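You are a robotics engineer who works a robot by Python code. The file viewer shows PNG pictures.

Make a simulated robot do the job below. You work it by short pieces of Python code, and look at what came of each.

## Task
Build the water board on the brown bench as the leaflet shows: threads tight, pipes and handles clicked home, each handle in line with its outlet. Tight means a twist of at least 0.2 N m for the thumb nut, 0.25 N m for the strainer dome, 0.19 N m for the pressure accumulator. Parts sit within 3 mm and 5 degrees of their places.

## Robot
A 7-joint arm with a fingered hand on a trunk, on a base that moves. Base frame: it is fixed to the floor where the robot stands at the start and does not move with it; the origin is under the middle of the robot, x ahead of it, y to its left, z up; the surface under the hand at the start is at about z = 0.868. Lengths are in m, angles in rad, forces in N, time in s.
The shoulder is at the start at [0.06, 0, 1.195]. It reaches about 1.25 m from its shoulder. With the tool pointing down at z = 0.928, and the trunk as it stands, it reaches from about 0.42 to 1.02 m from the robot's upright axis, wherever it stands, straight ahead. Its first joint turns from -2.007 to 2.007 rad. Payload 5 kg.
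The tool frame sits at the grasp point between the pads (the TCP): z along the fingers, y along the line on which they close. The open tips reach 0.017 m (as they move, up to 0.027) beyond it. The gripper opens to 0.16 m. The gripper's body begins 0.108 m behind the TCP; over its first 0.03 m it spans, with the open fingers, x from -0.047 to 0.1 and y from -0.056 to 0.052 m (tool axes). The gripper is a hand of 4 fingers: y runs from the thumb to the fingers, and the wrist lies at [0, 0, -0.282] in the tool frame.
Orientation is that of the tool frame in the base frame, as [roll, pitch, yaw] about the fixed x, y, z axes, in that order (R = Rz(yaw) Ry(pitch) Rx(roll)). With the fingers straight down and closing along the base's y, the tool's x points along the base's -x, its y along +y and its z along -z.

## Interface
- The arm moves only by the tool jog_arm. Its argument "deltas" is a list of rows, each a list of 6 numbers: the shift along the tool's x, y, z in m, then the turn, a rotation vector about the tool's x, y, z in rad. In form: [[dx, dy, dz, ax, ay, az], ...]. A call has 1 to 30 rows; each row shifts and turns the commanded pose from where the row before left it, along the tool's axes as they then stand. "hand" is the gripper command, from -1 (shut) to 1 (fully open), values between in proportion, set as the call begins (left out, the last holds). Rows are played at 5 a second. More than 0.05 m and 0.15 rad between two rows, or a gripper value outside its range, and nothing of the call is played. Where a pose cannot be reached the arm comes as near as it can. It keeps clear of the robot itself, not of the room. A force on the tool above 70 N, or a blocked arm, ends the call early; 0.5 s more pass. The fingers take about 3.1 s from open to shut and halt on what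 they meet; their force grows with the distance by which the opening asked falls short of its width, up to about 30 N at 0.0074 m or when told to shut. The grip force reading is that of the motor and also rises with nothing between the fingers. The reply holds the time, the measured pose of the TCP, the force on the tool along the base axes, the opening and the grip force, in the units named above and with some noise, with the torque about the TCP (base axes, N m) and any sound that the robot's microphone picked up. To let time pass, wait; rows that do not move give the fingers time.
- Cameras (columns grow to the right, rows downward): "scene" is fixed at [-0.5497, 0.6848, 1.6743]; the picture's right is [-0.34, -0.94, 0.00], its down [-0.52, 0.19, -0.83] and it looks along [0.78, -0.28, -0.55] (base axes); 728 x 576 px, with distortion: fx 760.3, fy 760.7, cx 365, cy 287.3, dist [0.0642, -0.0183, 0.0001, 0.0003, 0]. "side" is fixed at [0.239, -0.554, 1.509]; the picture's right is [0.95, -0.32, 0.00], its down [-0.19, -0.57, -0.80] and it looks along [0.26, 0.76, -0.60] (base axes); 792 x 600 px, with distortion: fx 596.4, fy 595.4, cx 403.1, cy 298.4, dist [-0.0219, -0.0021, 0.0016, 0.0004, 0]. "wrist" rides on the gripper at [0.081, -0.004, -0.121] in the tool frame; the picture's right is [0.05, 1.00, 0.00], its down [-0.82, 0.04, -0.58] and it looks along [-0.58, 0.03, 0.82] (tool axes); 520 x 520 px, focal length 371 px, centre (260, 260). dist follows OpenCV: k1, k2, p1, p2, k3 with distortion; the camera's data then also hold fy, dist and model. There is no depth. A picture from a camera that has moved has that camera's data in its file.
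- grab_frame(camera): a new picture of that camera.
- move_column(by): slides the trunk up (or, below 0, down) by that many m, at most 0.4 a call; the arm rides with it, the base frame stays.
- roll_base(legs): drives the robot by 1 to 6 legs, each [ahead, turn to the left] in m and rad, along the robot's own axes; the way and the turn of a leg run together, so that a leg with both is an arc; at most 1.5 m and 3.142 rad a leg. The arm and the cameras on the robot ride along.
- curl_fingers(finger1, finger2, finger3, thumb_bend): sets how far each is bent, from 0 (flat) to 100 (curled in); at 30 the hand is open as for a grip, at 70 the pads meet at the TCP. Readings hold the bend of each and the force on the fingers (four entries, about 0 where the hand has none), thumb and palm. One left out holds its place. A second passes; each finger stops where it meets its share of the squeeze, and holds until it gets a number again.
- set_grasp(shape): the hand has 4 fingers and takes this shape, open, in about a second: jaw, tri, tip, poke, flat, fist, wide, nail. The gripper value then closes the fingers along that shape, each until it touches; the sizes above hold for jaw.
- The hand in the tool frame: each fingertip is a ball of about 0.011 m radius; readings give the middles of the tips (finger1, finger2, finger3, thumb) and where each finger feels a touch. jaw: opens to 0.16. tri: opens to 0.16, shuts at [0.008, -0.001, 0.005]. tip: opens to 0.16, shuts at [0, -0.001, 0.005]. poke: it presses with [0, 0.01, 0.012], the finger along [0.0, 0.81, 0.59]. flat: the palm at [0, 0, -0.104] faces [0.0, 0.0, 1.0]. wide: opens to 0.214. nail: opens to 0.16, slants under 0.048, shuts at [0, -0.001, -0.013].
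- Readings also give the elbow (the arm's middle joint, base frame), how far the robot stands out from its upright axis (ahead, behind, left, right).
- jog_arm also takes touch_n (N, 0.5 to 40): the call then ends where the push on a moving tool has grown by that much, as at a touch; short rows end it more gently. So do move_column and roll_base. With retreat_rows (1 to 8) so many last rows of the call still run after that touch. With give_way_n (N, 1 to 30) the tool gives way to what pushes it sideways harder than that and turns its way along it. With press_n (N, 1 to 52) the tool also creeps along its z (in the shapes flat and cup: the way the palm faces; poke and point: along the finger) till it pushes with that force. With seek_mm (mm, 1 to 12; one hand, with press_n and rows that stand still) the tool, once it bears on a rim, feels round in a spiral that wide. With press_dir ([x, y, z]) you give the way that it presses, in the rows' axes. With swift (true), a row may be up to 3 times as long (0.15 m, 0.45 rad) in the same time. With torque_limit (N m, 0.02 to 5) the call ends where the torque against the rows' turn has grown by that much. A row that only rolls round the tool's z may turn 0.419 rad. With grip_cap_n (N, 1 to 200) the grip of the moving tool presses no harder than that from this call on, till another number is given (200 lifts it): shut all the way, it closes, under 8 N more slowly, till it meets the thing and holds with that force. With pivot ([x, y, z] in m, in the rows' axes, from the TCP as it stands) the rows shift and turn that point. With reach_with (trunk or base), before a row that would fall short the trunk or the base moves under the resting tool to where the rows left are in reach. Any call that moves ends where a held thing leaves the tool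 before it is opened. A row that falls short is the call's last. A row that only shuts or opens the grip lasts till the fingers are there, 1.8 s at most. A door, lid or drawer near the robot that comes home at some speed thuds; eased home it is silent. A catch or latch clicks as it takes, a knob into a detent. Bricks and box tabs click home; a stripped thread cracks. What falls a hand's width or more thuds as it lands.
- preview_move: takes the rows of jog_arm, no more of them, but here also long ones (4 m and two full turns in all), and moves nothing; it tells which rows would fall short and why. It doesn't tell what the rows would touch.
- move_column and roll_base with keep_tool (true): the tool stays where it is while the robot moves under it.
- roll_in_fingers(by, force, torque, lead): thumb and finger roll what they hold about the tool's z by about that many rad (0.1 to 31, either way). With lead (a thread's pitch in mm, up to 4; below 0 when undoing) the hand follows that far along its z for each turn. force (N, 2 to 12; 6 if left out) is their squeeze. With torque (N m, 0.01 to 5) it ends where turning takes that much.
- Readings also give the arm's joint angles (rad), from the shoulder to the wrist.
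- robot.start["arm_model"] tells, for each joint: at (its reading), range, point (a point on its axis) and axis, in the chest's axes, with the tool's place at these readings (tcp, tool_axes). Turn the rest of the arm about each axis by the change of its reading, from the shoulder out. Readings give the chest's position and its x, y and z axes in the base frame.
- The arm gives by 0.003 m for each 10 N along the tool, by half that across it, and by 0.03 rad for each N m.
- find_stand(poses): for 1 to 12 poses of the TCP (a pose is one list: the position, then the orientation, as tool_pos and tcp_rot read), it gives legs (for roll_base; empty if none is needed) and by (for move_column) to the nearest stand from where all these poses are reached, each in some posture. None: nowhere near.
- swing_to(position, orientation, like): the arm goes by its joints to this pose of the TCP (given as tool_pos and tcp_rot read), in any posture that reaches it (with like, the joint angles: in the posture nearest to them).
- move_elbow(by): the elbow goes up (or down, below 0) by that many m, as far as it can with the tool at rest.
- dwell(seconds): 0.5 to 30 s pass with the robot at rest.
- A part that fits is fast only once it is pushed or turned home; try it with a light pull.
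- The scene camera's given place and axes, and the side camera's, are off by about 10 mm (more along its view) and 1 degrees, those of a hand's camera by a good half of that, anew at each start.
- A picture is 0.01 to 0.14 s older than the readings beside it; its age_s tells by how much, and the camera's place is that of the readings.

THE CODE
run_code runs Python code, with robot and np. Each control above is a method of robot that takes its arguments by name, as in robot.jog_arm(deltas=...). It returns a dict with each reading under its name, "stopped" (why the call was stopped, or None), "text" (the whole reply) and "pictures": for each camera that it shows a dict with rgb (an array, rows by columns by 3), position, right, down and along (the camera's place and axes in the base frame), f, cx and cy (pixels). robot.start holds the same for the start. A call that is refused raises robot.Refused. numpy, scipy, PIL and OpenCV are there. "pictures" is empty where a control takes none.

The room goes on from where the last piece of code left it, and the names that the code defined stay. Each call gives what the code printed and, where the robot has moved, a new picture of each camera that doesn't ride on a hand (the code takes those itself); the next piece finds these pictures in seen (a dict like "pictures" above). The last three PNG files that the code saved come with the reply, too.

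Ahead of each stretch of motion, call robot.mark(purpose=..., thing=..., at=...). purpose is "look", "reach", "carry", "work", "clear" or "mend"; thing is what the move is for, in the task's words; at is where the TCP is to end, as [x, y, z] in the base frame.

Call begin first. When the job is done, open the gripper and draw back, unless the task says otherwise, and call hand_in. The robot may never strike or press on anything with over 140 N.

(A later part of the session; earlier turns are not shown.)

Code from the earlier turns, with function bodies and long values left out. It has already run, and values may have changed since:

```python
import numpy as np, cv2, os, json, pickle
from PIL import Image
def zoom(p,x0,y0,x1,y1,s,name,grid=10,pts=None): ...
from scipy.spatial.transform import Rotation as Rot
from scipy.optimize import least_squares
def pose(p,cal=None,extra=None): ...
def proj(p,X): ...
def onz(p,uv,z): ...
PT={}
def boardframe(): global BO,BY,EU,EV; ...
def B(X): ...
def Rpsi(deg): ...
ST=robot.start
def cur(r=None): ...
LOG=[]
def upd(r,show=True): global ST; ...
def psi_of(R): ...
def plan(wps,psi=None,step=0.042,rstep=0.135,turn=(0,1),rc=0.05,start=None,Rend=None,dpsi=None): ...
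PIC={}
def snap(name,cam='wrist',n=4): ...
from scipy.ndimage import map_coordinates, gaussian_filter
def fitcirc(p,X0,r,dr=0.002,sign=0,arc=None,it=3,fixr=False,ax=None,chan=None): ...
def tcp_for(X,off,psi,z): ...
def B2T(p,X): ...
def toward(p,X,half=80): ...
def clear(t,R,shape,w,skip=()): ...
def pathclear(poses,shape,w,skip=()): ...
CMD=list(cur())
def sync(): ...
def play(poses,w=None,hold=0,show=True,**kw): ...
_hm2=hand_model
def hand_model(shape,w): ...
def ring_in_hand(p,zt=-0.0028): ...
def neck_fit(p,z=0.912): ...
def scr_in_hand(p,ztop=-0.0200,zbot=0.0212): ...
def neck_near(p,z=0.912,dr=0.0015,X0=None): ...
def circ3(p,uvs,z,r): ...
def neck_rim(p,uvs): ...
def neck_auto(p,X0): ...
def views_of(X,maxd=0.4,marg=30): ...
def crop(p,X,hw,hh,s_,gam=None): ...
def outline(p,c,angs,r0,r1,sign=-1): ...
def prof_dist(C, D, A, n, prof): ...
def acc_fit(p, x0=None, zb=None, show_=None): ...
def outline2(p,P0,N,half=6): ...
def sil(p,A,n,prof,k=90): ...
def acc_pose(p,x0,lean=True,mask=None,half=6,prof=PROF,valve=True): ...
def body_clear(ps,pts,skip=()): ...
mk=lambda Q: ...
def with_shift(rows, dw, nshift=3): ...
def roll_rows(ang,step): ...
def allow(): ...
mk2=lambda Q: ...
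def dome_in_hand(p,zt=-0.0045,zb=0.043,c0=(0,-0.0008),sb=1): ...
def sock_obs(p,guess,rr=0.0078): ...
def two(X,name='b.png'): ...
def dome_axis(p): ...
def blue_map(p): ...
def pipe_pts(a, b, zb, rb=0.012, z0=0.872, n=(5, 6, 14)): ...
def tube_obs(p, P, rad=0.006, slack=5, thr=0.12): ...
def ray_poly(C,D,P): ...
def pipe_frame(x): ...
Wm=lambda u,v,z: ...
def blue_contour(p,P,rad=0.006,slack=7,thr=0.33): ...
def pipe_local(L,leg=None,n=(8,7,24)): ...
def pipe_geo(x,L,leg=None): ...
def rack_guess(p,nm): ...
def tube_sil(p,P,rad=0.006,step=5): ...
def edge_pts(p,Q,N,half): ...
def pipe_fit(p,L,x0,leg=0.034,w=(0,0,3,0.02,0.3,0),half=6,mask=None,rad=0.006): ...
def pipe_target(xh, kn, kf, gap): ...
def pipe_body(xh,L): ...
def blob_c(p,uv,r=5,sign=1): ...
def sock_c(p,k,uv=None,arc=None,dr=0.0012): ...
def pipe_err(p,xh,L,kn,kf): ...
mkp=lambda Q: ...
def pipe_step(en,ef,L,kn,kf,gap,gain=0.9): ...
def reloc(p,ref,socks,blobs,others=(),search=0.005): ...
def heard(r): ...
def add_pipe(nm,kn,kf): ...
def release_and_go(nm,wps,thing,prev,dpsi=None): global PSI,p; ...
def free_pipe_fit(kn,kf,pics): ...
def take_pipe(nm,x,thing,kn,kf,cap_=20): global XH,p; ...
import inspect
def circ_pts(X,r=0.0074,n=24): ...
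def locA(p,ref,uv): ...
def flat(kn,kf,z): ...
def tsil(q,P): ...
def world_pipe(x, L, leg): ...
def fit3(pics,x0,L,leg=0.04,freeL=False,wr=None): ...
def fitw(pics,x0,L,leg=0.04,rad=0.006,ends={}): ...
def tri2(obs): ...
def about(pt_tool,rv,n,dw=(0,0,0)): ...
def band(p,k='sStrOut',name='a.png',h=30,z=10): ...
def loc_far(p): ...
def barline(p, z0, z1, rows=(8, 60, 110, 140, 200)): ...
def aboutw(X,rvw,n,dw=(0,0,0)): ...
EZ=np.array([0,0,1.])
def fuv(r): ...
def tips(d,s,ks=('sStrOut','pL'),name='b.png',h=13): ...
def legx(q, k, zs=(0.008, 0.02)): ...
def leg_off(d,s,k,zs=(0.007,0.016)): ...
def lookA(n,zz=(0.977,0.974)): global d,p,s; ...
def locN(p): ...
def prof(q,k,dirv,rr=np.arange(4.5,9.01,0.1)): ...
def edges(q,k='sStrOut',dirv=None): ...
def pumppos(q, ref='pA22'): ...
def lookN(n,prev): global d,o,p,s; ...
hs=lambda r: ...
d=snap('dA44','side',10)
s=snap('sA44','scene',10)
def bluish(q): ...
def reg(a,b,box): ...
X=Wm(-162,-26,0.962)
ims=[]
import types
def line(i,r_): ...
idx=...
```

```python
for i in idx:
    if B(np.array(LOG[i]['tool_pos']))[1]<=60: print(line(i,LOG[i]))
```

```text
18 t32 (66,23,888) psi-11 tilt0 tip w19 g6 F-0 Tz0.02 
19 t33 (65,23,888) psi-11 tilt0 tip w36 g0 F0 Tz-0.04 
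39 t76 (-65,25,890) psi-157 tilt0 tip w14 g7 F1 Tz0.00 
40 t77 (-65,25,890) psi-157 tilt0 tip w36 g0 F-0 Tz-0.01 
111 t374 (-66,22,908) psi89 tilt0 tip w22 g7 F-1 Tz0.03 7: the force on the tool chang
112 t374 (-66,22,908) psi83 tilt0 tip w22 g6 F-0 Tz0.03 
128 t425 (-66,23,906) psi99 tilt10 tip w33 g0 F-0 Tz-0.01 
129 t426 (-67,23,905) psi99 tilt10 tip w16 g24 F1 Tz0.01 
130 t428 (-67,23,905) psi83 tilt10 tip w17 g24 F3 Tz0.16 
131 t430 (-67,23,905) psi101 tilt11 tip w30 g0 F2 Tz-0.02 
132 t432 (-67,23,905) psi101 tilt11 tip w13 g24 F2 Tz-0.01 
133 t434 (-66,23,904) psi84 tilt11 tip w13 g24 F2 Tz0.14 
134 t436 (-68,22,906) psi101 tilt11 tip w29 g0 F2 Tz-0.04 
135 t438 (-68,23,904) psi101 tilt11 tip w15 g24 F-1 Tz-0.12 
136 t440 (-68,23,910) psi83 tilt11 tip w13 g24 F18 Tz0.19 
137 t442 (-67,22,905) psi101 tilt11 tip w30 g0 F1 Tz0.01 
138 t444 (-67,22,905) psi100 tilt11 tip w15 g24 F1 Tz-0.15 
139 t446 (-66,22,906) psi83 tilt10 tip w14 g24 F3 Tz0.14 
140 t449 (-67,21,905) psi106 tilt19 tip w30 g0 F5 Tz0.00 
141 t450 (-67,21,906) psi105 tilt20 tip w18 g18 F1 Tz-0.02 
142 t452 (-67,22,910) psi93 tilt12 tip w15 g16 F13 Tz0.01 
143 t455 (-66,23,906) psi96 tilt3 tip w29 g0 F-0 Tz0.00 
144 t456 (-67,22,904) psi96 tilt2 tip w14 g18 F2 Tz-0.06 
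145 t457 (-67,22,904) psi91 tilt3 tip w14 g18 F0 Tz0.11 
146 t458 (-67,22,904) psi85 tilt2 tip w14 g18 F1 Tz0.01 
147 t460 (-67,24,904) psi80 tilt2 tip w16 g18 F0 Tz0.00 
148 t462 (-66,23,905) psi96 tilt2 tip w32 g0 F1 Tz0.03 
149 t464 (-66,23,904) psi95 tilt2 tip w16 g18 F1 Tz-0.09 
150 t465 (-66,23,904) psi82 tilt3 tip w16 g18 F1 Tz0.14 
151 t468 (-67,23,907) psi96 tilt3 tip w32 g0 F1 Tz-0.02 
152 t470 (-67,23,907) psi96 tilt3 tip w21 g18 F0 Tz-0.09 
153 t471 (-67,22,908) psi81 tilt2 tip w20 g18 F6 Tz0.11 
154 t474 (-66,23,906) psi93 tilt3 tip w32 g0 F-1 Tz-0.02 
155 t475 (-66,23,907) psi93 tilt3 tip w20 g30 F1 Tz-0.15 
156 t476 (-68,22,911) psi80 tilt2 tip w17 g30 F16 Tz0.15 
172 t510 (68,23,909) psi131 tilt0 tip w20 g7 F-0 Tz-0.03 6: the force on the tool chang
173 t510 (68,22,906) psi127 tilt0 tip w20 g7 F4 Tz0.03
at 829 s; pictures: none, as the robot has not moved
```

```python
for i in list(range(113,128))+list(range(157,172))+list(range(174,200)): print(line(i,LOG[i]),LOG[i].get('bend'),LOG[i].get('finger forces'))
```

```text
113 t376 (-66,24,959) psi83 tilt0 tip w30 g0 F0 Tz0.01  [1.0, 62.0, 4.0, 62.0] [0.1, 0.1, 0.1, 0.0, 0.0, 0.0]
114 t379 (-41,-25,954) psi140 tilt20 tip w160 g0 F-0 Tz0.01  [1.0, 30.0, 1.0, 30.0] [0.0, 0.1, 0.1, 0.0, 0.0, 0.0]
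115 t381 (-51,-33,939) psi140 tilt20 tip w160 g0 F1 Tz0.02  [1.0, 30.0, 1.0, 30.0] [0.1, 0.0, 0.0, 0.0, 0.1, 0.0]
116 t387 (-36,-39,938) psi141 tilt20 tip w160 g0 F-1 Tz0.33  [1.0, 30.0, 1.0, 30.0] [0.0, 0.1, 0.0, 0.0, 8.0, 0.0]
117 t387 (-35,-37,937) psi140 tilt20 tip w160 g0 F-1 Tz0.28  [1.0, 30.0, 1.0, 30.0] [0.0, 0.0, 0.0, 0.0, 10.0, 0.1]
118 t388 (-33,-35,938) psi140 tilt19 tip w160 g0 F-1 Tz0.17  [1.0, 30.0, 1.0, 30.0] [0.0, 0.1, 0.0, 0.1, 11.9, 0.0]
119 t394 (-39,-28,943) psi139 tilt20 tip w160 g0 F1 Tz-0.11  [1.0, 30.0, 1.0, 30.0] [0.0, 0.0, 0.0, 0.0, 2.5, 0.0]
120 t399 (-43,-22,944) psi140 tilt20 tip w160 g0 F-0 Tz-0.03  [1.0, 30.0, 1.0, 30.0] [0.0, 0.0, 0.1, 0.0, 0.0, 0.0]
121 t404 (-43,-23,945) psi140 tilt20 tip w160 g0 F-0 Tz-0.02  [1.0, 30.0, 1.0, 30.0] [0.0, 0.0, 0.0, 0.0, 0.0, 0.0]
122 t410 (-42,-23,944) psi140 tilt20 tip w159 g0 F-0 Tz-0.01  [1.0, 30.0, 1.0, 30.0] [0.0, 0.1, 0.0, 0.0, 0.1, 0.0]
123 t415 (-43,-21,945) psi140 tilt20 tip w160 g0 F-1 Tz-0.05  [1.0, 30.0, 1.0, 30.0] [0.1, 0.0, 0.0, 0.1, 0.0, 0.0]
124 t417 (-37,-43,936) psi141 tilt19 tip w160 g0 F3 Tz0.48  [1.0, 30.0, 1.0, 28.0] [0.0, 0.1, 0.0, 0.0, 14.4, 0.0]
125 t419 (-22,-37,938) psi139 tilt17 tip w159 g0 F11 Tz-0.25  [1.0, 30.0, 1.0, 30.0] [0.0, 0.0, 0.1, 0.1, 16.0, 0.0]
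126 t420 (-39,-30,975) psi140 tilt20 tip w160 g0 F0 Tz-0.02  [1.0, 30.0, 1.0, 30.0] [0.1, 0.0, 0.0, 0.0, 0.0, 0.1]
127 t424 (-68,19,921) psi99 tilt10 tip w33 g0 F-0 Tz-0.01  [4.0, 62.0, 6.0, 62.0] [0.0, 0.0, 0.0, 0.0, 0.0, 0.0]
157 t479 (-69,23,962) psi80 tilt2 tip w31 g0 F-0 Tz-0.02  [1.0, 62.0, 2.0, 62.0] [0.0, 0.1, 0.0, 0.1, 0.0, 0.0]
158 t483 (11,-14,935) psi18 tilt8 tip w160 g0 F0 Tz0.00  [1.0, 30.0, 2.0, 28.0] [0.1, 0.0, 0.1, 0.1, 0.1, 0.1]
159 t484 (10,-8,914) psi18 tilt8 tip w160 g0 F-0 Tz0.00  [1.0, 30.0, 2.0, 28.0] [0.1, 0.0, 0.1, 0.0, 0.0, 0.0]
160 t486 (11,2,915) psi20 tilt8 tip w160 g0 F0 Tz0.95  [1.0, 29.0, 2.0, 28.0] [0.1, 10.5, 0.0, 0.0, 0.0, 0.1]
161 t487 (9,18,915) psi19 tilt8 tip w160 g0 F1 Tz0.74  [1.0, 26.0, 2.0, 28.0] [0.0, 13.4, 0.1, 0.1, 0.0, 0.0]
162 t489 (11,18,916) psi20 tilt7 tip w160 g0 F0 Tz0.86  [1.0, 25.0, 2.0, 28.0] [0.0, 23.1, 0.1, 0.0, 0.0, 0.0]
163 t490 (9,21,915) psi20 tilt7 tip w160 g0 F-0 Tz1.09  [1.0, 27.0, 2.0, 28.0] [0.0, 28.1, 0.1, 0.0, 0.0, 0.0]
164 t491 (8,21,914) psi20 tilt7 tip w160 g0 F0 Tz1.05  [1.0, 27.0, 2.0, 28.0] [0.0, 30.0, 0.0, 0.1, 0.0, 0.1]
165 t493 (20,31,915) psi17 tilt8 tip w160 g0 F-0 Tz-0.52  [1.0, 30.0, 2.0, 29.0] [0.0, 5.3, 0.0, 0.0, 0.0, 0.0]
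166 t494 (12,43,971) psi18 tilt8 tip w160 g0 F-1 Tz-0.02  [1.0, 30.0, 2.0, 28.0] [0.1, 0.1, 0.1, 0.0, 0.0, 0.1]
167 t498 (-418,183,900) psi113 tilt1 tip w41 g0 F-1 Tz0.03  [2.0, 60.0, 2.0, 60.0] [0.0, 0.0, 0.0, 0.0, 0.0, 0.0]
168 t500 (-421,182,870) psi113 tilt0 tip w41 g0 F0 Tz0.01  [2.0, 60.0, 2.0, 60.0] [0.0, 0.1, 0.1, 0.1, 0.4, 0.0]
169 t502 (-421,182,870) psi113 tilt1 tip w20 g7 F0 Tz0.01  [21.0, 65.0, 25.0, 65.0] [0.0, 5.9, 0.0, 0.1, 6.5, 0.0]
170 t507 (67,21,934) psi131 tilt0 tip w20 g7 F-1 Tz0.01  [25.0, 65.0, 27.0, 65.0] [0.1, 6.2, 0.0, 0.1, 6.2, 0.1]
171 t508 (68,22,917) psi131 tilt0 tip w20 g7 F-1 Tz0.03  [27.0, 65.0, 27.0, 65.0] [0.0, 6.2, 0.1, 0.0, 6.2, 0.0]
174 t513 (72,22,963) psi131 tilt0 tip w30 g0 F1 Tz0.02  [2.0, 62.0, 2.0, 63.0] [0.0, 0.0, 0.0, 0.0, 0.1, 0.0]
175 t517 (12,18,938) psi28 tilt10 tip w160 g0 F0 Tz0.00  [2.0, 30.0, 2.0, 30.0] [0.1, 0.0, 0.0, 0.0, 0.1, 0.0]
176 t522 (13,19,928) psi28 tilt10 tip w160 g0 F-1 Tz0.03  [2.0, 30.0, 2.0, 30.0] [0.1, 0.0, 0.1, 0.1, 0.1, 0.0]
177 t528 (10,18,928) psi28 tilt10 tip w160 g0 F-0 Tz-0.01  [2.0, 30.0, 2.0, 30.0] [0.1, 0.1, 0.0, 0.1, 0.0, 0.0]
178 t533 (11,19,931) psi28 tilt10 tip w159 g0 F1 Tz0.01  [2.0, 30.0, 2.0, 31.0] [0.0, 0.0, 0.0, 0.0, 0.0, 0.0]
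179 t538 (11,18,928) psi28 tilt10 tip w160 g0 F0 Tz-0.01  [2.0, 30.0, 2.0, 28.0] [0.0, 0.0, 0.1, 0.0, 0.0, 0.0]
180 t543 (11,19,929) psi28 tilt10 tip w160 g0 F-1 Tz0.00  [2.0, 30.0, 2.0, 29.0] [0.0, 0.0, 0.0, 0.0, 0.1, 0.0]
181 t545 (12,19,928) psi28 tilt10 tip w160 g0 F-0 Tz0.02  [2.0, 30.0, 2.0, 30.0] [0.0, 0.0, 0.1, 0.0, 0.0, 0.1]
182 t548 (-4,18,917) psi28 tilt10 tip w160 g0 F-1 Tz0.20  [2.0, 30.0, 2.0, 30.0] [0.1, 0.0, 0.0, 0.1, 8.3, 0.1]
183 t552 (-5,9,916) psi28 tilt9 tip w160 g0 F2 Tz-0.17  [2.0, 30.0, 2.0, 30.0] [0.0, 0.0, 0.0, 0.0, 15.4, 0.0]
184 t557 (-7,15,918) psi28 tilt9 tip w160 g0 F2 Tz0.27  [2.0, 30.0, 2.0, 29.0] [0.0, 0.0, 0.0, 0.1, 13.9, 0.0]
185 t558 (-4,11,918) psi28 tilt9 tip w160 g0 F3 Tz0.21  [2.0, 30.0, 2.0, 29.0] [0.1, 0.0, 0.0, 0.1, 21.6, 0.0]
186 t560 (-4,7,916) psi28 tilt8 tip w160 g0 F6 Tz0.13  [2.0, 30.0, 2.0, 30.0] [0.1, 0.0, 0.1, 0.0, 25.0, 0.0]
187 t561 (-7,5,915) psi28 tilt8 tip w160 g0 F4 Tz0.01  [2.0, 30.0, 2.0, 30.0] [0.1, 0.0, 0.0, 0.0, 24.9, 0.1]
188 t563 (-17,-4,916) psi26 tilt9 tip w160 g0 F4 Tz-1.15  [2.0, 30.0, 2.0, 30.0] [0.1, 0.1, 0.0, 0.0, 14.3, 0.0]
189 t566 (-9,14,915) psi28 tilt9 tip w160 g0 F3 Tz0.16  [2.0, 30.0, 2.0, 27.0] [0.0, 0.0, 0.1, 0.1, 23.6, 0.1]
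190 t568 (-9,9,914) psi27 tilt8 tip w160 g0 F4 Tz-0.35  [2.0, 30.0, 2.0, 30.0] [0.1, 0.1, 0.0, 0.0, 30.9, 0.0]
191 t569 (-13,5,912) psi27 tilt8 tip w160 g0 F3 Tz-0.45  [2.0, 30.0, 2.0, 30.0] [0.1, 0.0, 0.1, 0.1, 34.3, 0.0]
192 t570 (-34,0,918) psi28 tilt8 tip w159 g0 F17 Tz-0.33  [2.0, 30.0, 2.0, 31.0] [0.0, 0.1, 0.0, 0.1, 20.7, 0.0]
193 t572 (-4,18,971) psi28 tilt10 tip w160 g0 F-0 Tz-0.03  [2.0, 30.0, 2.0, 30.0] [0.0, 0.1, 0.0, 0.0, 0.0, 0.0]
194 t573 (-3,17,972) psi28 tilt10 nail w160 g0 F0 Tz-0.02  [2.0, 30.0, 2.0, 30.0] [0.0, 0.0, 0.0, 0.1, 0.1, 0.1]
195 t576 (54,207,894) psi23 tilt0 nail w57 g0 F2 Tz-0.01  [3.0, 60.0, 3.0, 45.0] [0.0, 0.0, 0.0, 0.0, 0.0, 0.0]
196 t577 (36,211,863) psi23 tilt0 nail w51 g0 F0 Tz0.01  [3.0, 61.0, 2.0, 46.0] [0.0, 0.1, 0.0, 0.0, 0.0, 0.0]
197 t578 (36,209,852) psi23 tilt0 nail w51 g0 F1 Tz-0.04 4: the force on the tool chang [2.0, 61.0, 1.0, 45.0] [0.0, 0.3, 0.0, 0.0, 0.7, 0.0]
198 t580 (34,209,852) psi23 tilt1 nail w46 g5 F6 Tz0.01  [15.0, 64.0, 15.0, 47.0] [3.4, 3.2, 3.0, 0.0, 3.4, 0.0]
199 t582 (36,210,869) psi23 tilt0 nail w46 g5 F1 Tz0.04  [20.0, 64.0, 20.0, 47.0] [0.1, 3.3, 0.0, 0.0, 3.3, 0.0]
at 829 s; pictures: none, as the robot has not moved
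```

```python
def lr_centre(q,k,r_=0.011):
    # v offset of a socket's top from its left and right rims
    g=gaussian_filter(np.log(q['rgb'].astype(np.float32)+12),(0.6,0.6,0)); out=[]
    for sg in (-1,1):
        rr=np.arange(0.0085,0.0135,0.00005); P_=[]
        for du in (-0.0015,0,0.0015):
            uv=proj(q,PT[k]-EZ*0.001+EU*du+sg*rr[:,None]*EV); V=np.stack([map_coordinates(g[...,c],[uv[:,1],uv[:,0]],order=1) for c in range(3)],-1)
            P_.append(V[:,0]-V[:,2])
        gq=np.abs(np.gradient(gaussian_filter(np.mean(P_,0),4))); out.append(sg*rr[gq.argmax()])
    return (out[0]+out[1])/2*1000,(out[1]-out[0])*1000
def bar_v(q,z=0.9645):
    Bm=blue_map(q); out=[]
    for u_ in np.arange(-152,-60,2.0):
        vv=np.arange(-38,-14,0.05); P_=np.array([Wm(u_,v_,z) for v_ in vv]); uv=proj(q,P_); b=map_coordinates(Bm,[uv[:,1],uv[:,0]],order=1); g=np.gradient(gaussian_filter(b,8))
        a_,c_=vv[g.argmax()],vv[g.argmin()]
        if 11.3<c_-a_<13.2: out.append((u_,(a_+c_)/2,c_-a_))
    return np.array(out)
for nm_,lab in [('pA31','loose'),('pA44','loose'),('pA41','loose'),('pA32','loose up'),('pA33','SNAP'),('pA36_0','SNAP'),('pA36_2','SNAP'),('pA36_4','SNAP'),('pA42','SNAP'),('pA29','SNAP')]:
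    q=dict(PIC[nm_]); q.pop('extra',None)
    a,wa=lr_centre(q,'sStrOut'); b_,wb=lr_centre(q,'sAccIn'); o_=bar_v(q,0.9645 if 'up' not in lab else 0.9725)
    base=lambda u_:(-26.14+a)+((B(PT['sAccIn'])[1]+b_)-(-26.14+a))*(u_+167.08)/308
    res_=o_[:,1]-base(o_[:,0]); k=np.polyfit(o_[:,0],res_,1)
    print(nm_,lab,'rims',round(wa,1),round(wb,1),'n',len(o_),o_[[0,-1],0],'near/far off the line',np.round(np.polyval(k,[-167,-52]),2),'sd',round(float(np.std(res_-np.polyval(k,o_[:,0]))),2))
```

```text
pA31 loose rims 22.2 21.7 n 37 [-152.  -80.] near/far off the line [-0.76 -1.53] sd 0.05
pA44 loose rims 21.9 22.4 n 17 [-152. -112.] near/far off the line [ 0.41 -0.82] sd 0.03
pA41 loose rims 21.9 22.6 n 3 [-152. -148.] near/far off the line [ 0.14 -1.2 ] sd 0.01
pA32 loose up rims 22.4 20.9 n 26 [-152.  -88.] near/far off the line [-1.01 -2.53] sd 0.26
pA33 SNAP rims 22.1 22.6 n 14 [-152. -106.] near/far off the line [ 0.53 -1.76] sd 0.18
pA36_0 SNAP rims 22.0 23.5 n 19 [-152. -102.] near/far off the line [ 0.74 -1.83] sd 0.14
pA36_2 SNAP rims 22.2 23.4 n 19 [-152.  -92.] near/far off the line [ 0.72 -1.72] sd 0.24
pA36_4 SNAP rims 22.2 22.6 n 19 [-152. -104.] near/far off the line [ 0.79 -1.76] sd 0.14
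pA42 SNAP rims 21.7 22.5 n 6 [-152.  -74.] near/far off the line [ 1.41 -4.79] sd 1.05
pA29 SNAP rims 22.0 22.3 n 6 [-148. -128.] near/far off the line [ 1.31 -4.47] sd 0.07
at 829 s; pictures: none, as the robot has not moved
```

```python
def rowc(q,y,xc,hw):
    g=gaussian_filter(q['rgb'].astype(np.float32),(1.2,0.5,0)); xs=np.arange(xc-hw-7,xc+hw+7,0.1)
    V=np.stack([map_coordinates(g[...,c],[np.full_like(xs,y),xs],order=1) for c in range(3)],-1); f=(V[:,2]-V[:,1])/(V.sum(1)+30); gq=np.gradient(gaussian_filter(f,6))
    n=len(xs)//2; return xs[:n][gq[:n].argmax()],xs[n:][gq[n:].argmin()]
for nm_,lab in [('pA31','loose'),('pA44','loose'),('pA41','loose'),('pA40','loose'),('pA33','SNAP'),('pA36_0','SNAP'),('pA36_2','SNAP'),('pA36_4','SNAP'),('pA36_6','SNAP'),('pA42','SNAP')]:
    q=dict(PIC[nm_]); q.pop('extra',None)
    a,wa=lr_centre(q,'sStrOut'); b_,wb=lr_centre(q,'sAccIn'); base=lambda u_:(-26.14+a)+((B(PT['sAccIn'])[1]+b_)-(-26.14+a))*(u_+167.08)/308
    out=[]
    for u_ in (-154,-150,-63,-60):
        uv=proj(q,Wm(u_,-26.5,0.9645)); hw=0.006*371/((Wm(u_,-26.5,0.9645)-pose(q)[0])@pose(q)[1][:,2]); xa_,xb_=rowc(q,uv[1],uv[0],hw); X=B(onz(q,((xa_+xb_)/2,uv[1]),0.9645)); out.append((X[1]-base(X[0]),(xb_-xa_)/hw*6))
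    out=np.array(out); print(nm_,lab,'off line',out[:,0].round(2),'widths',out[:,1].round(1),'far-near',round(out[2:,0].mean()-out[:2,0].mean(),2))
```

```text
pA31 loose off line [-0.79 -0.83 -1.58 -1.67] widths [11.7 11.7 11.3 11.1] far-near -0.81
pA44 loose off line [ 0.28  0.26 -0.61 -0.76] widths [11.5 11.5 10.6 10. ] far-near -0.95
pA41 loose off line [ 0.02 -0.03 -1.26 -1.04] widths [11.5 11.4 10.3 10.3] far-near -1.15
pA40 loose off line [ 0.31  0.22 -1.15 -0.79] widths [11.5 11.5  9.8 10.5] far-near -1.23
pA33 SNAP off line [ 0.19  0.11 -0.85 -0.86] widths [11.5 11.5 10.6 10. ] far-near -1.0
pA36_0 SNAP off line [ 0.33  0.27 -0.79 -0.75] widths [11.6 11.5 11.  10.5] far-near -1.07
pA36_2 SNAP off line [ 0.37  0.3  -0.86 -0.82] widths [11.5 11.5 10.7 10.5] far-near -1.17
pA36_4 SNAP off line [ 0.41  0.33 -0.78 -0.82] widths [11.5 11.5 10.7 10.2] far-near -1.17
pA36_6 SNAP off line [ 0.24  0.2  -0.84 -0.93] widths [11.4 11.5 10.5  9.8] far-near -1.1
pA42 SNAP off line [ 0.5   0.38 -1.09 -0.67] widths [11.4 11.3  9.8 10.2] far-near -1.32
at 829 s; pictures: none, as the robot has not moved
```

```python
def bpatch(q,uc,vc,z,h=24,res=0.15):
    us=np.arange(-h,h,res)+uc; vs=np.arange(h,-h,-res)+vc; U,V=np.meshgrid(us,vs)
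    P_=BO[None,None,:]*np.array([1,1,0])+U[...,None]*EU/1000+V[...,None]*EV/1000+EZ*z; uv=proj(q,P_)
    return np.stack([map_coordinates(q['rgb'][...,c].astype(np.float32),[uv[...,1],uv[...,0]],order=1) for c in range(3)],-1).astype(np.uint8)
sel=['pu6','n4d','n4e','n4f','n4h','n4j','n4l','n4m','n4n','n4o','n4q','n4s','n4u','n4w','n4x','n1d','n1e','n1f']
ims=[]
for nm_ in sel:
    im=bpatch(PIC[nm_],68,20,0.884,h=18,res=0.13).copy(); cv2.putText(im,nm_,(5,20),0,0.6,(255,0,0),2)
    for (u_,v_) in [(66,22.2)]: cv2.circle(im,(int((u_-50)/0.13),int((38-v_)/0.13)),int(4/0.13),(255,0,255),1)
    cv2.line(im,(int(30/0.13),0),(int(30/0.13),277),(0,255,0),1); cv2.line(im,(0,int(30/0.13)),(277,int(30/0.13)),(0,255,0),1); ims.append(im)
Image.fromarray(np.vstack([np.hstack(ims[i:i+6]) for i in (0,6,12)])).save('a.png')
```

```text
at 829 s; pictures: a.png
```

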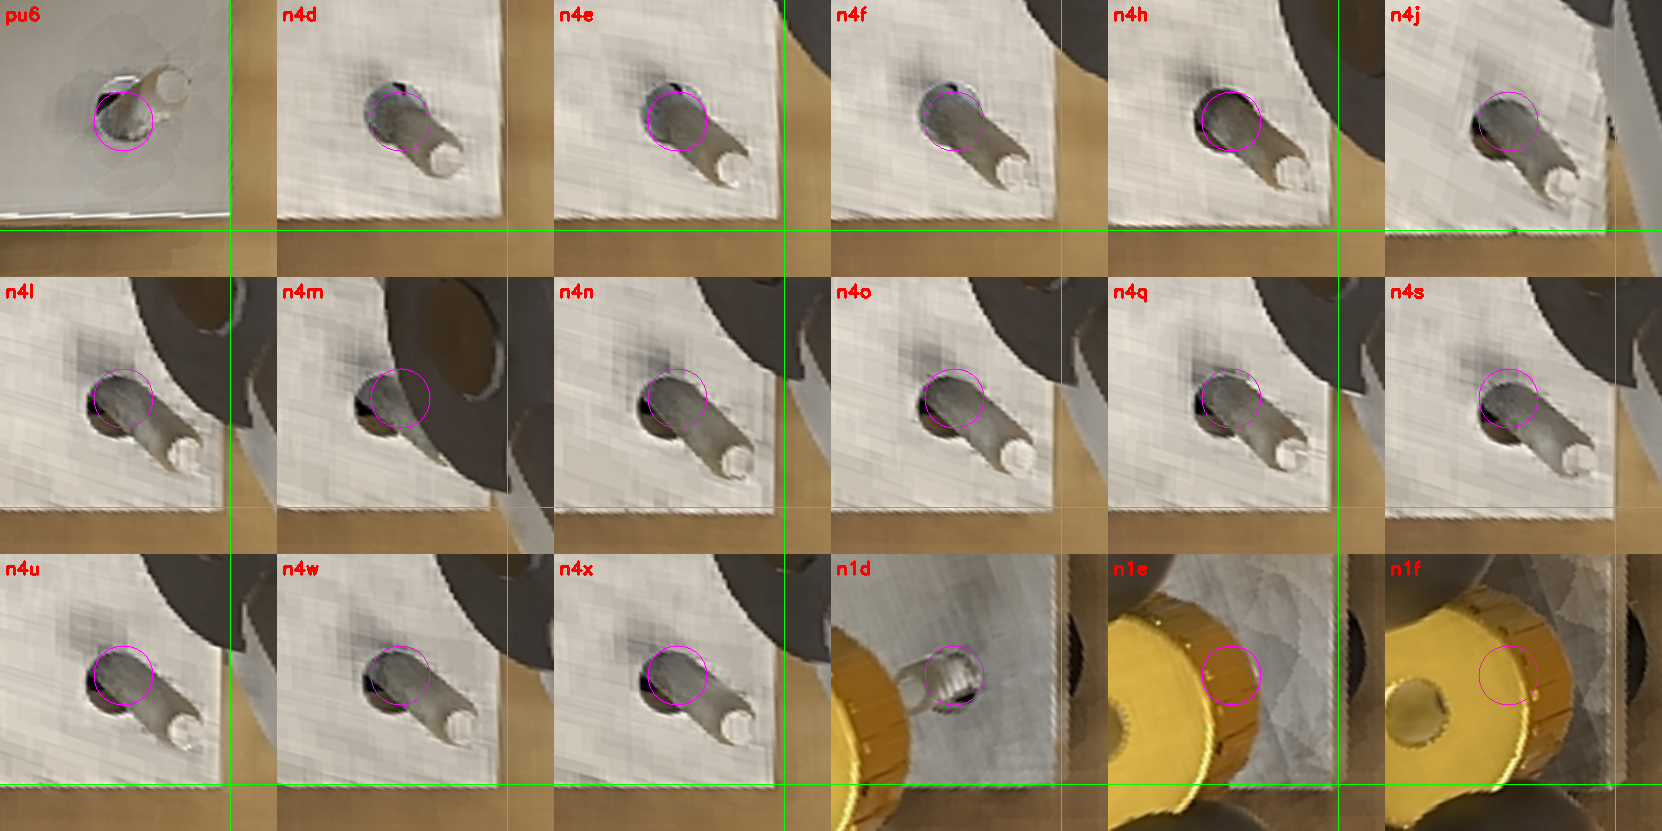

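```python
add_pipe('A','sStrOut','pL')
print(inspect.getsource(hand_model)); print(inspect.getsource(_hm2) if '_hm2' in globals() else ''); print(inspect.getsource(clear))
for k in ['stFL','stFR','stNL','stNR']:
    print(k,[(ps_,clear(np.r_[PT[k][:2],0.905],Rpsi(ps_),'tip',0.032,(k,'plate'))[0],*clear(np.r_[PT[k][:2],0.905],Rpsi(ps_),'tip+',0.022,(k,'plate'))) for ps_ in ([-125,-115,-105,-95,-80,-65,-50,-40,-30,-20] if k[2]=='F' else [60,70,80,90,100,110,120,130,140,150,160])])
```

```text
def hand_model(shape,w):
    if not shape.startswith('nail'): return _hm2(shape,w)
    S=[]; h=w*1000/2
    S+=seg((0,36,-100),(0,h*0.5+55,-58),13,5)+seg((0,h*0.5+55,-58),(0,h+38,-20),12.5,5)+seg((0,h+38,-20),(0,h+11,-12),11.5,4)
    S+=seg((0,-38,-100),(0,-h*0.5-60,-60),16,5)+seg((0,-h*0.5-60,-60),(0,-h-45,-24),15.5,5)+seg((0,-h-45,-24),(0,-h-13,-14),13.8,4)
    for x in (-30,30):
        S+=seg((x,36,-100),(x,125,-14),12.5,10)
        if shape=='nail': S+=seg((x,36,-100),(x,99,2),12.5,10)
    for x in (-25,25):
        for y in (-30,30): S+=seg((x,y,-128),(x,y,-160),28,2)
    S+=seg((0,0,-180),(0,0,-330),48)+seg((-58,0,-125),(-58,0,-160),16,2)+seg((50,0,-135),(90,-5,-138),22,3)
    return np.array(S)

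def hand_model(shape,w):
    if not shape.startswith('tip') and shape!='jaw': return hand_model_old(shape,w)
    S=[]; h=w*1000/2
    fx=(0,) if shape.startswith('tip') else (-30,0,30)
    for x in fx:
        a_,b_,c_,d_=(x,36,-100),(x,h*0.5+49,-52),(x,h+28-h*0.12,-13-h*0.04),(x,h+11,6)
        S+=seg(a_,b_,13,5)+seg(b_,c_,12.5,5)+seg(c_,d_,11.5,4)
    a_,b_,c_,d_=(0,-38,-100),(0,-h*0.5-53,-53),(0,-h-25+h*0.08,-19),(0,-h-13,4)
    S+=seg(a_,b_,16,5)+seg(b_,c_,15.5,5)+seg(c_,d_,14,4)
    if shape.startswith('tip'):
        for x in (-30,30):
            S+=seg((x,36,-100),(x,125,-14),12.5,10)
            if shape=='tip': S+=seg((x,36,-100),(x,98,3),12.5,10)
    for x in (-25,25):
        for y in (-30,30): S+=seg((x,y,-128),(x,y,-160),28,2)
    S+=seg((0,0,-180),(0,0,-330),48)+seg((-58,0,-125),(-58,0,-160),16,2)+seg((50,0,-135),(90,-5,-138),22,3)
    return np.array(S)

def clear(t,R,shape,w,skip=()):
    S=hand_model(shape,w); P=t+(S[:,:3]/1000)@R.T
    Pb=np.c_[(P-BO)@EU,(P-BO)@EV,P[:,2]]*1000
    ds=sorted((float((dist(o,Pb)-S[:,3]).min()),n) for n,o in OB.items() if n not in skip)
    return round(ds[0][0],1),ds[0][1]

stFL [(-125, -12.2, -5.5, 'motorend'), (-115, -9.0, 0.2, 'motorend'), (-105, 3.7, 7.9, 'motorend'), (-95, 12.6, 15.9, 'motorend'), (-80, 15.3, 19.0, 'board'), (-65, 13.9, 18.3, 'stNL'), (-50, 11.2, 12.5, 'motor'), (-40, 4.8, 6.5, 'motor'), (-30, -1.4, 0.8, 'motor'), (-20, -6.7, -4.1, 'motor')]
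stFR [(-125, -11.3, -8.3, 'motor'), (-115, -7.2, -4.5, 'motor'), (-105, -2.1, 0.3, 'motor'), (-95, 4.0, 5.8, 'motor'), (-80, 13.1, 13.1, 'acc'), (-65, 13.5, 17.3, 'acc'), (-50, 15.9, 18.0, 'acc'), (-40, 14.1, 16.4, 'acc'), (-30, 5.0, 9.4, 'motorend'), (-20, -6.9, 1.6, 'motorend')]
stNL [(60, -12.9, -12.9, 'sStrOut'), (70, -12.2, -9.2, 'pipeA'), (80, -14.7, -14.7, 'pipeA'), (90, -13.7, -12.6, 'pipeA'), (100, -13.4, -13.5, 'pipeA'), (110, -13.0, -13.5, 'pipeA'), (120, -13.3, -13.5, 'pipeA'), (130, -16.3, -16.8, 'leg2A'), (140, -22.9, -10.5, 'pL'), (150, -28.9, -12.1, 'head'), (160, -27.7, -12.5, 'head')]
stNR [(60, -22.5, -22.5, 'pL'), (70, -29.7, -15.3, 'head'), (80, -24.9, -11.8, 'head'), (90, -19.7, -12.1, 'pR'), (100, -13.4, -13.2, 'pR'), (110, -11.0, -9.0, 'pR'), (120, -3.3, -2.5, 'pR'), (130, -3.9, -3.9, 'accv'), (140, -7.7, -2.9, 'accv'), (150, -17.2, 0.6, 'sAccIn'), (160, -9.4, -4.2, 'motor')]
at 829 s; pictures: none, as the robot has not moved
```

```python
PSI=-101; tg=tcp_for(np.r_[PT['tFL'][:2],0],(0,-0.001),PSI,0.926)
robot.mark(purpose='mend',thing='thumb nut (slacken to re-centre the pump)',at=[float(tg[0]),float(tg[1]),0.904]); sync()
t0=cur()[0]
ps=plan([t0+[0,0,0.03],Wm(-95,10,1.03)],-75,start=tuple(CMD),step=0.04,turn=(0.4,1))
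print(pathclear(ps,'jaw',0.02,('pipeA',)),clear(*ps[-1],'tip',0.16))
r=play(ps,w=0.022)
r=upd(robot.set_grasp(shape='tip')); sync()
ps=plan([Wm(-72,75,1.0),tg+[0,0,0.03],tg],PSI,start=tuple(CMD),step=0.025,turn=(0,0.8))
ws=np.clip(0.16-0.0095*np.arange(1,len(ps)+1),0.034,1); print([clear(*a,'tip',w_) for a,w_ in zip(ps,ws)])
```

```text
(21.0, 'leg2A') (63.4, 'pipeA')
t 829.8 p [0.4401 0.2942 1.0293] psi -75.0 z [-0.0013 -0.0014 -1.    ] F [0.4, -0.1, 0.3] T [-0.06, 0.02, 0.0] w 0.0216 g 0.0 stop: None
   extra {"joints allow a turn about the tool's z of": [3.665, -4.538]}
   meas-cmd [ 0.1  2.9 -0.7] [ 0.0016 -0.001  -0.0004]
   err mm [ 0.1  2.9 -0.7] rows 2
t 830.7 p [0.4399 0.2939 1.0295] psi -74.9 z [ 0.0011 -0.0018 -1.    ] F [-0.6, 0.4, 0.6] T [0.02, -0.02, -0.04] w 0.1599 g 0.0 stop: None
[(50.1, 'pipeA'), (31.5, 'pipeA'), (20.4, 'pipeA'), (21.9, 'pipeA'), (32.0, 'dome'), (19.6, 'motorend'), (14.7, 'motorend'), (13.1, 'motorend')]
at 831 s; pictures: scene, side
```

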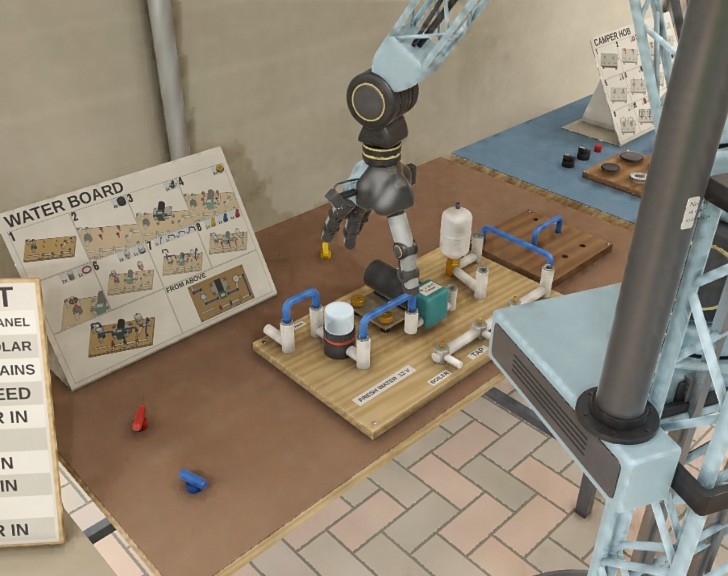

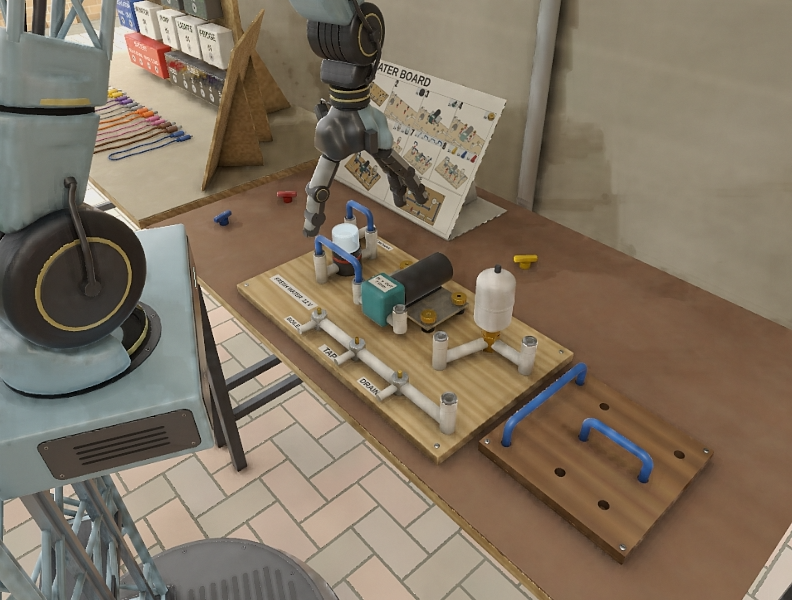

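```python
ps=plan([Wm(-72,80,1.01),tg+[0,0,0.035],tg],PSI,start=tuple(CMD),step=0.0145,turn=(0,0.8))
ws=np.clip(0.16-0.0095*np.arange(0,len(ps)),0.034,1); cl=[clear(*a,'tip',w_) for a,w_ in zip(ps,ws)]; print(cl); assert min(c[0] for c in cl)>6
r=play(ps,w=0.034,hold=2)
p=snap('m1')
def nut_now(p,k,z=0.8987):
    X0=np.r_[PT[k][:2],z]; a=toward(p,X0,0)[0]
    Xr,r2,res2,E=fitcirc(p,X0,0.0128,dr=0.003,chan=(-0.3,-1,1.2),it=4,arc=(a+120,a+240),fixr=True)
    Xh,rr,res,E2=fitcirc(p,Xr,0.0033,dr=0.0012,sign=0,it=3)
    print('rim',np.round(B2T(p,Xr)*1000,1),'hole',np.round(B2T(p,Xh)*1000,1),round(rr*1000,1)); u=proj(p,Xh)
    zoom(p,u[0]-70,u[1]-70,u[0]+70,u[1]+70,6,'a.png',pts=np.r_[E,E2]); return B2T(p,Xh),B2T(p,Xr)
xh,xr=nut_now(p,'stFL')
```

```text
[(56.6, 'pipeA'), (43.5, 'pipeA'), (33.6, 'pipeA'), (28.4, 'pipeA'), (28.8, 'pipeA'), (33.6, 'pipeA'), (40.0, 'pipeA'), (31.6, 'motorend'), (19.8, 'motorend'), (12.6, 'motorend'), (12.1, 'motorend'), (12.1, 'motorend')]
t 834.0 p [0.5291 0.2971 0.9251] psi -101.2 z [-0.0037 -0.0003 -1.    ] F [-0.2, 0.0, 0.1] T [0.02, 0.0, -0.04] w 0.0334 g 0.1 stop: None
   extra {'mean force': [0.11, 0.05, -0.13], "joints allow a turn about the tool's z of": [3.316, -4.712]}
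   meas-cmd [-0.9 -0.7 -0.9] [ 0.0036 -0.001   0.0028]
   err mm [-0.9 -0.7 -0.9] rows 12
rim [ 0.6 -0.5 26.5] hole [ 0.5 -0.5 26.5] 3.4
at 834 s; pictures: scene, side, a.png
```

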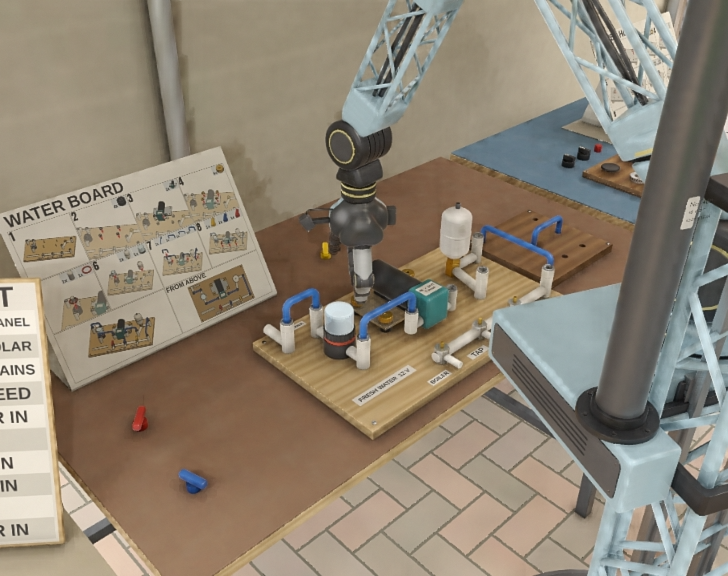

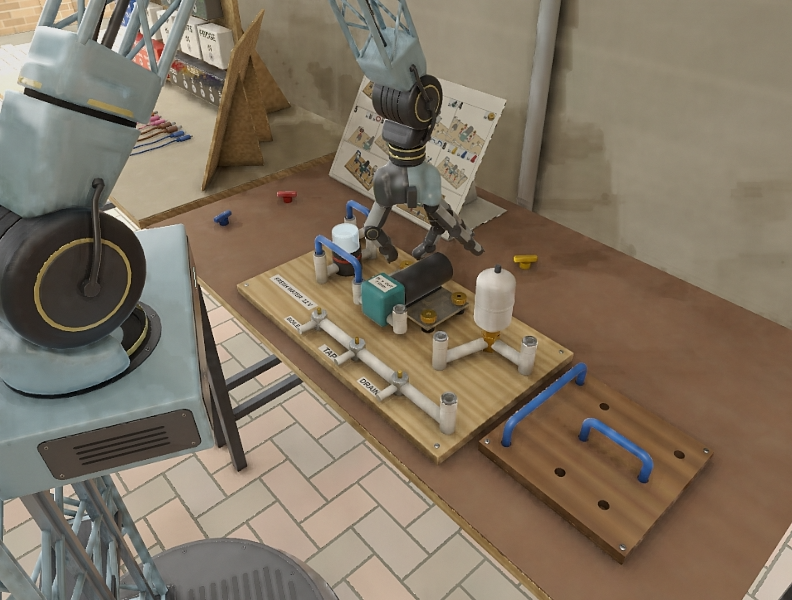

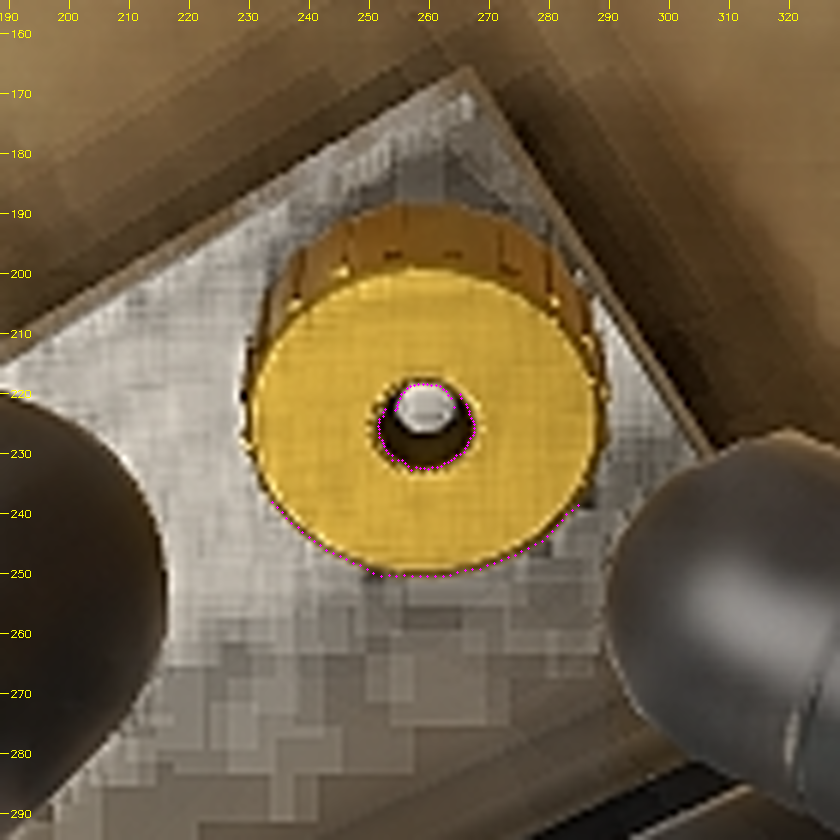

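```python
import inspect
print(ST['text'][:1500])
p=snap('m0')
ps_=snap('m0s','side'); pc_=snap('m0c','scene')
from PIL import Image
Image.fromarray(p['rgb']).resize((1040,1040),Image.LANCZOS).save('a.png')
Image.fromarray(ps_['rgb']).resize((1584,1200),Image.LANCZOS).save('b.png')
Image.fromarray(pc_['rgb']).resize((1456,1152),Image.LANCZOS).save('c.png')
```

```text
time: 834.0
tool_pos: [0.5291, 0.2971, 0.9251]
tcp_rot: [-3.138, 0.001, 1.376]
wrist_force: [-0.2, 0.0, 0.1]
mean force: [0.11, 0.05, -0.13]
ft_torque: [0.02, 0.0, -0.04]
gripper_width: 0.0334
grip_force: 0.1
shape: tip
bend: [4.0, 64.0, 3.0, 61.0]
finger forces: [0.0, 0.0, 0.1, 0.0, 0.1, 0.1]
fingertips: [[0.0298, 0.1196, -0.0105], [-0.0002, 0.0232, 0.0042], [-0.0303, 0.1222, -0.0126], [0.0005, -0.0286, 0.0042]]
joint angles: [-0.618, 0.565, -0.066, 2.093, 0.082, 0.487, 0.684]
elbow: [0.3088, 0.1742, 1.5986]
joints allow a turn about the tool's z of: [3.316, -4.712]
trunk travel left (down, up): [-0.553, 0.437]
robot x, y, heading: [0.0013, 0.0024, -0.004]
stands out: [0.67, 0.31, 0.405, 0.35]
chest position: [0.0003, 0.0008, 1.1974]
chest axes: [[1.0, 0.0, -0.0001], [0.0, 1.0, -0.0002], [0.0001, 0.0002, 1.0]]
at 834 s; pictures: a.png, b.png, c.png
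```

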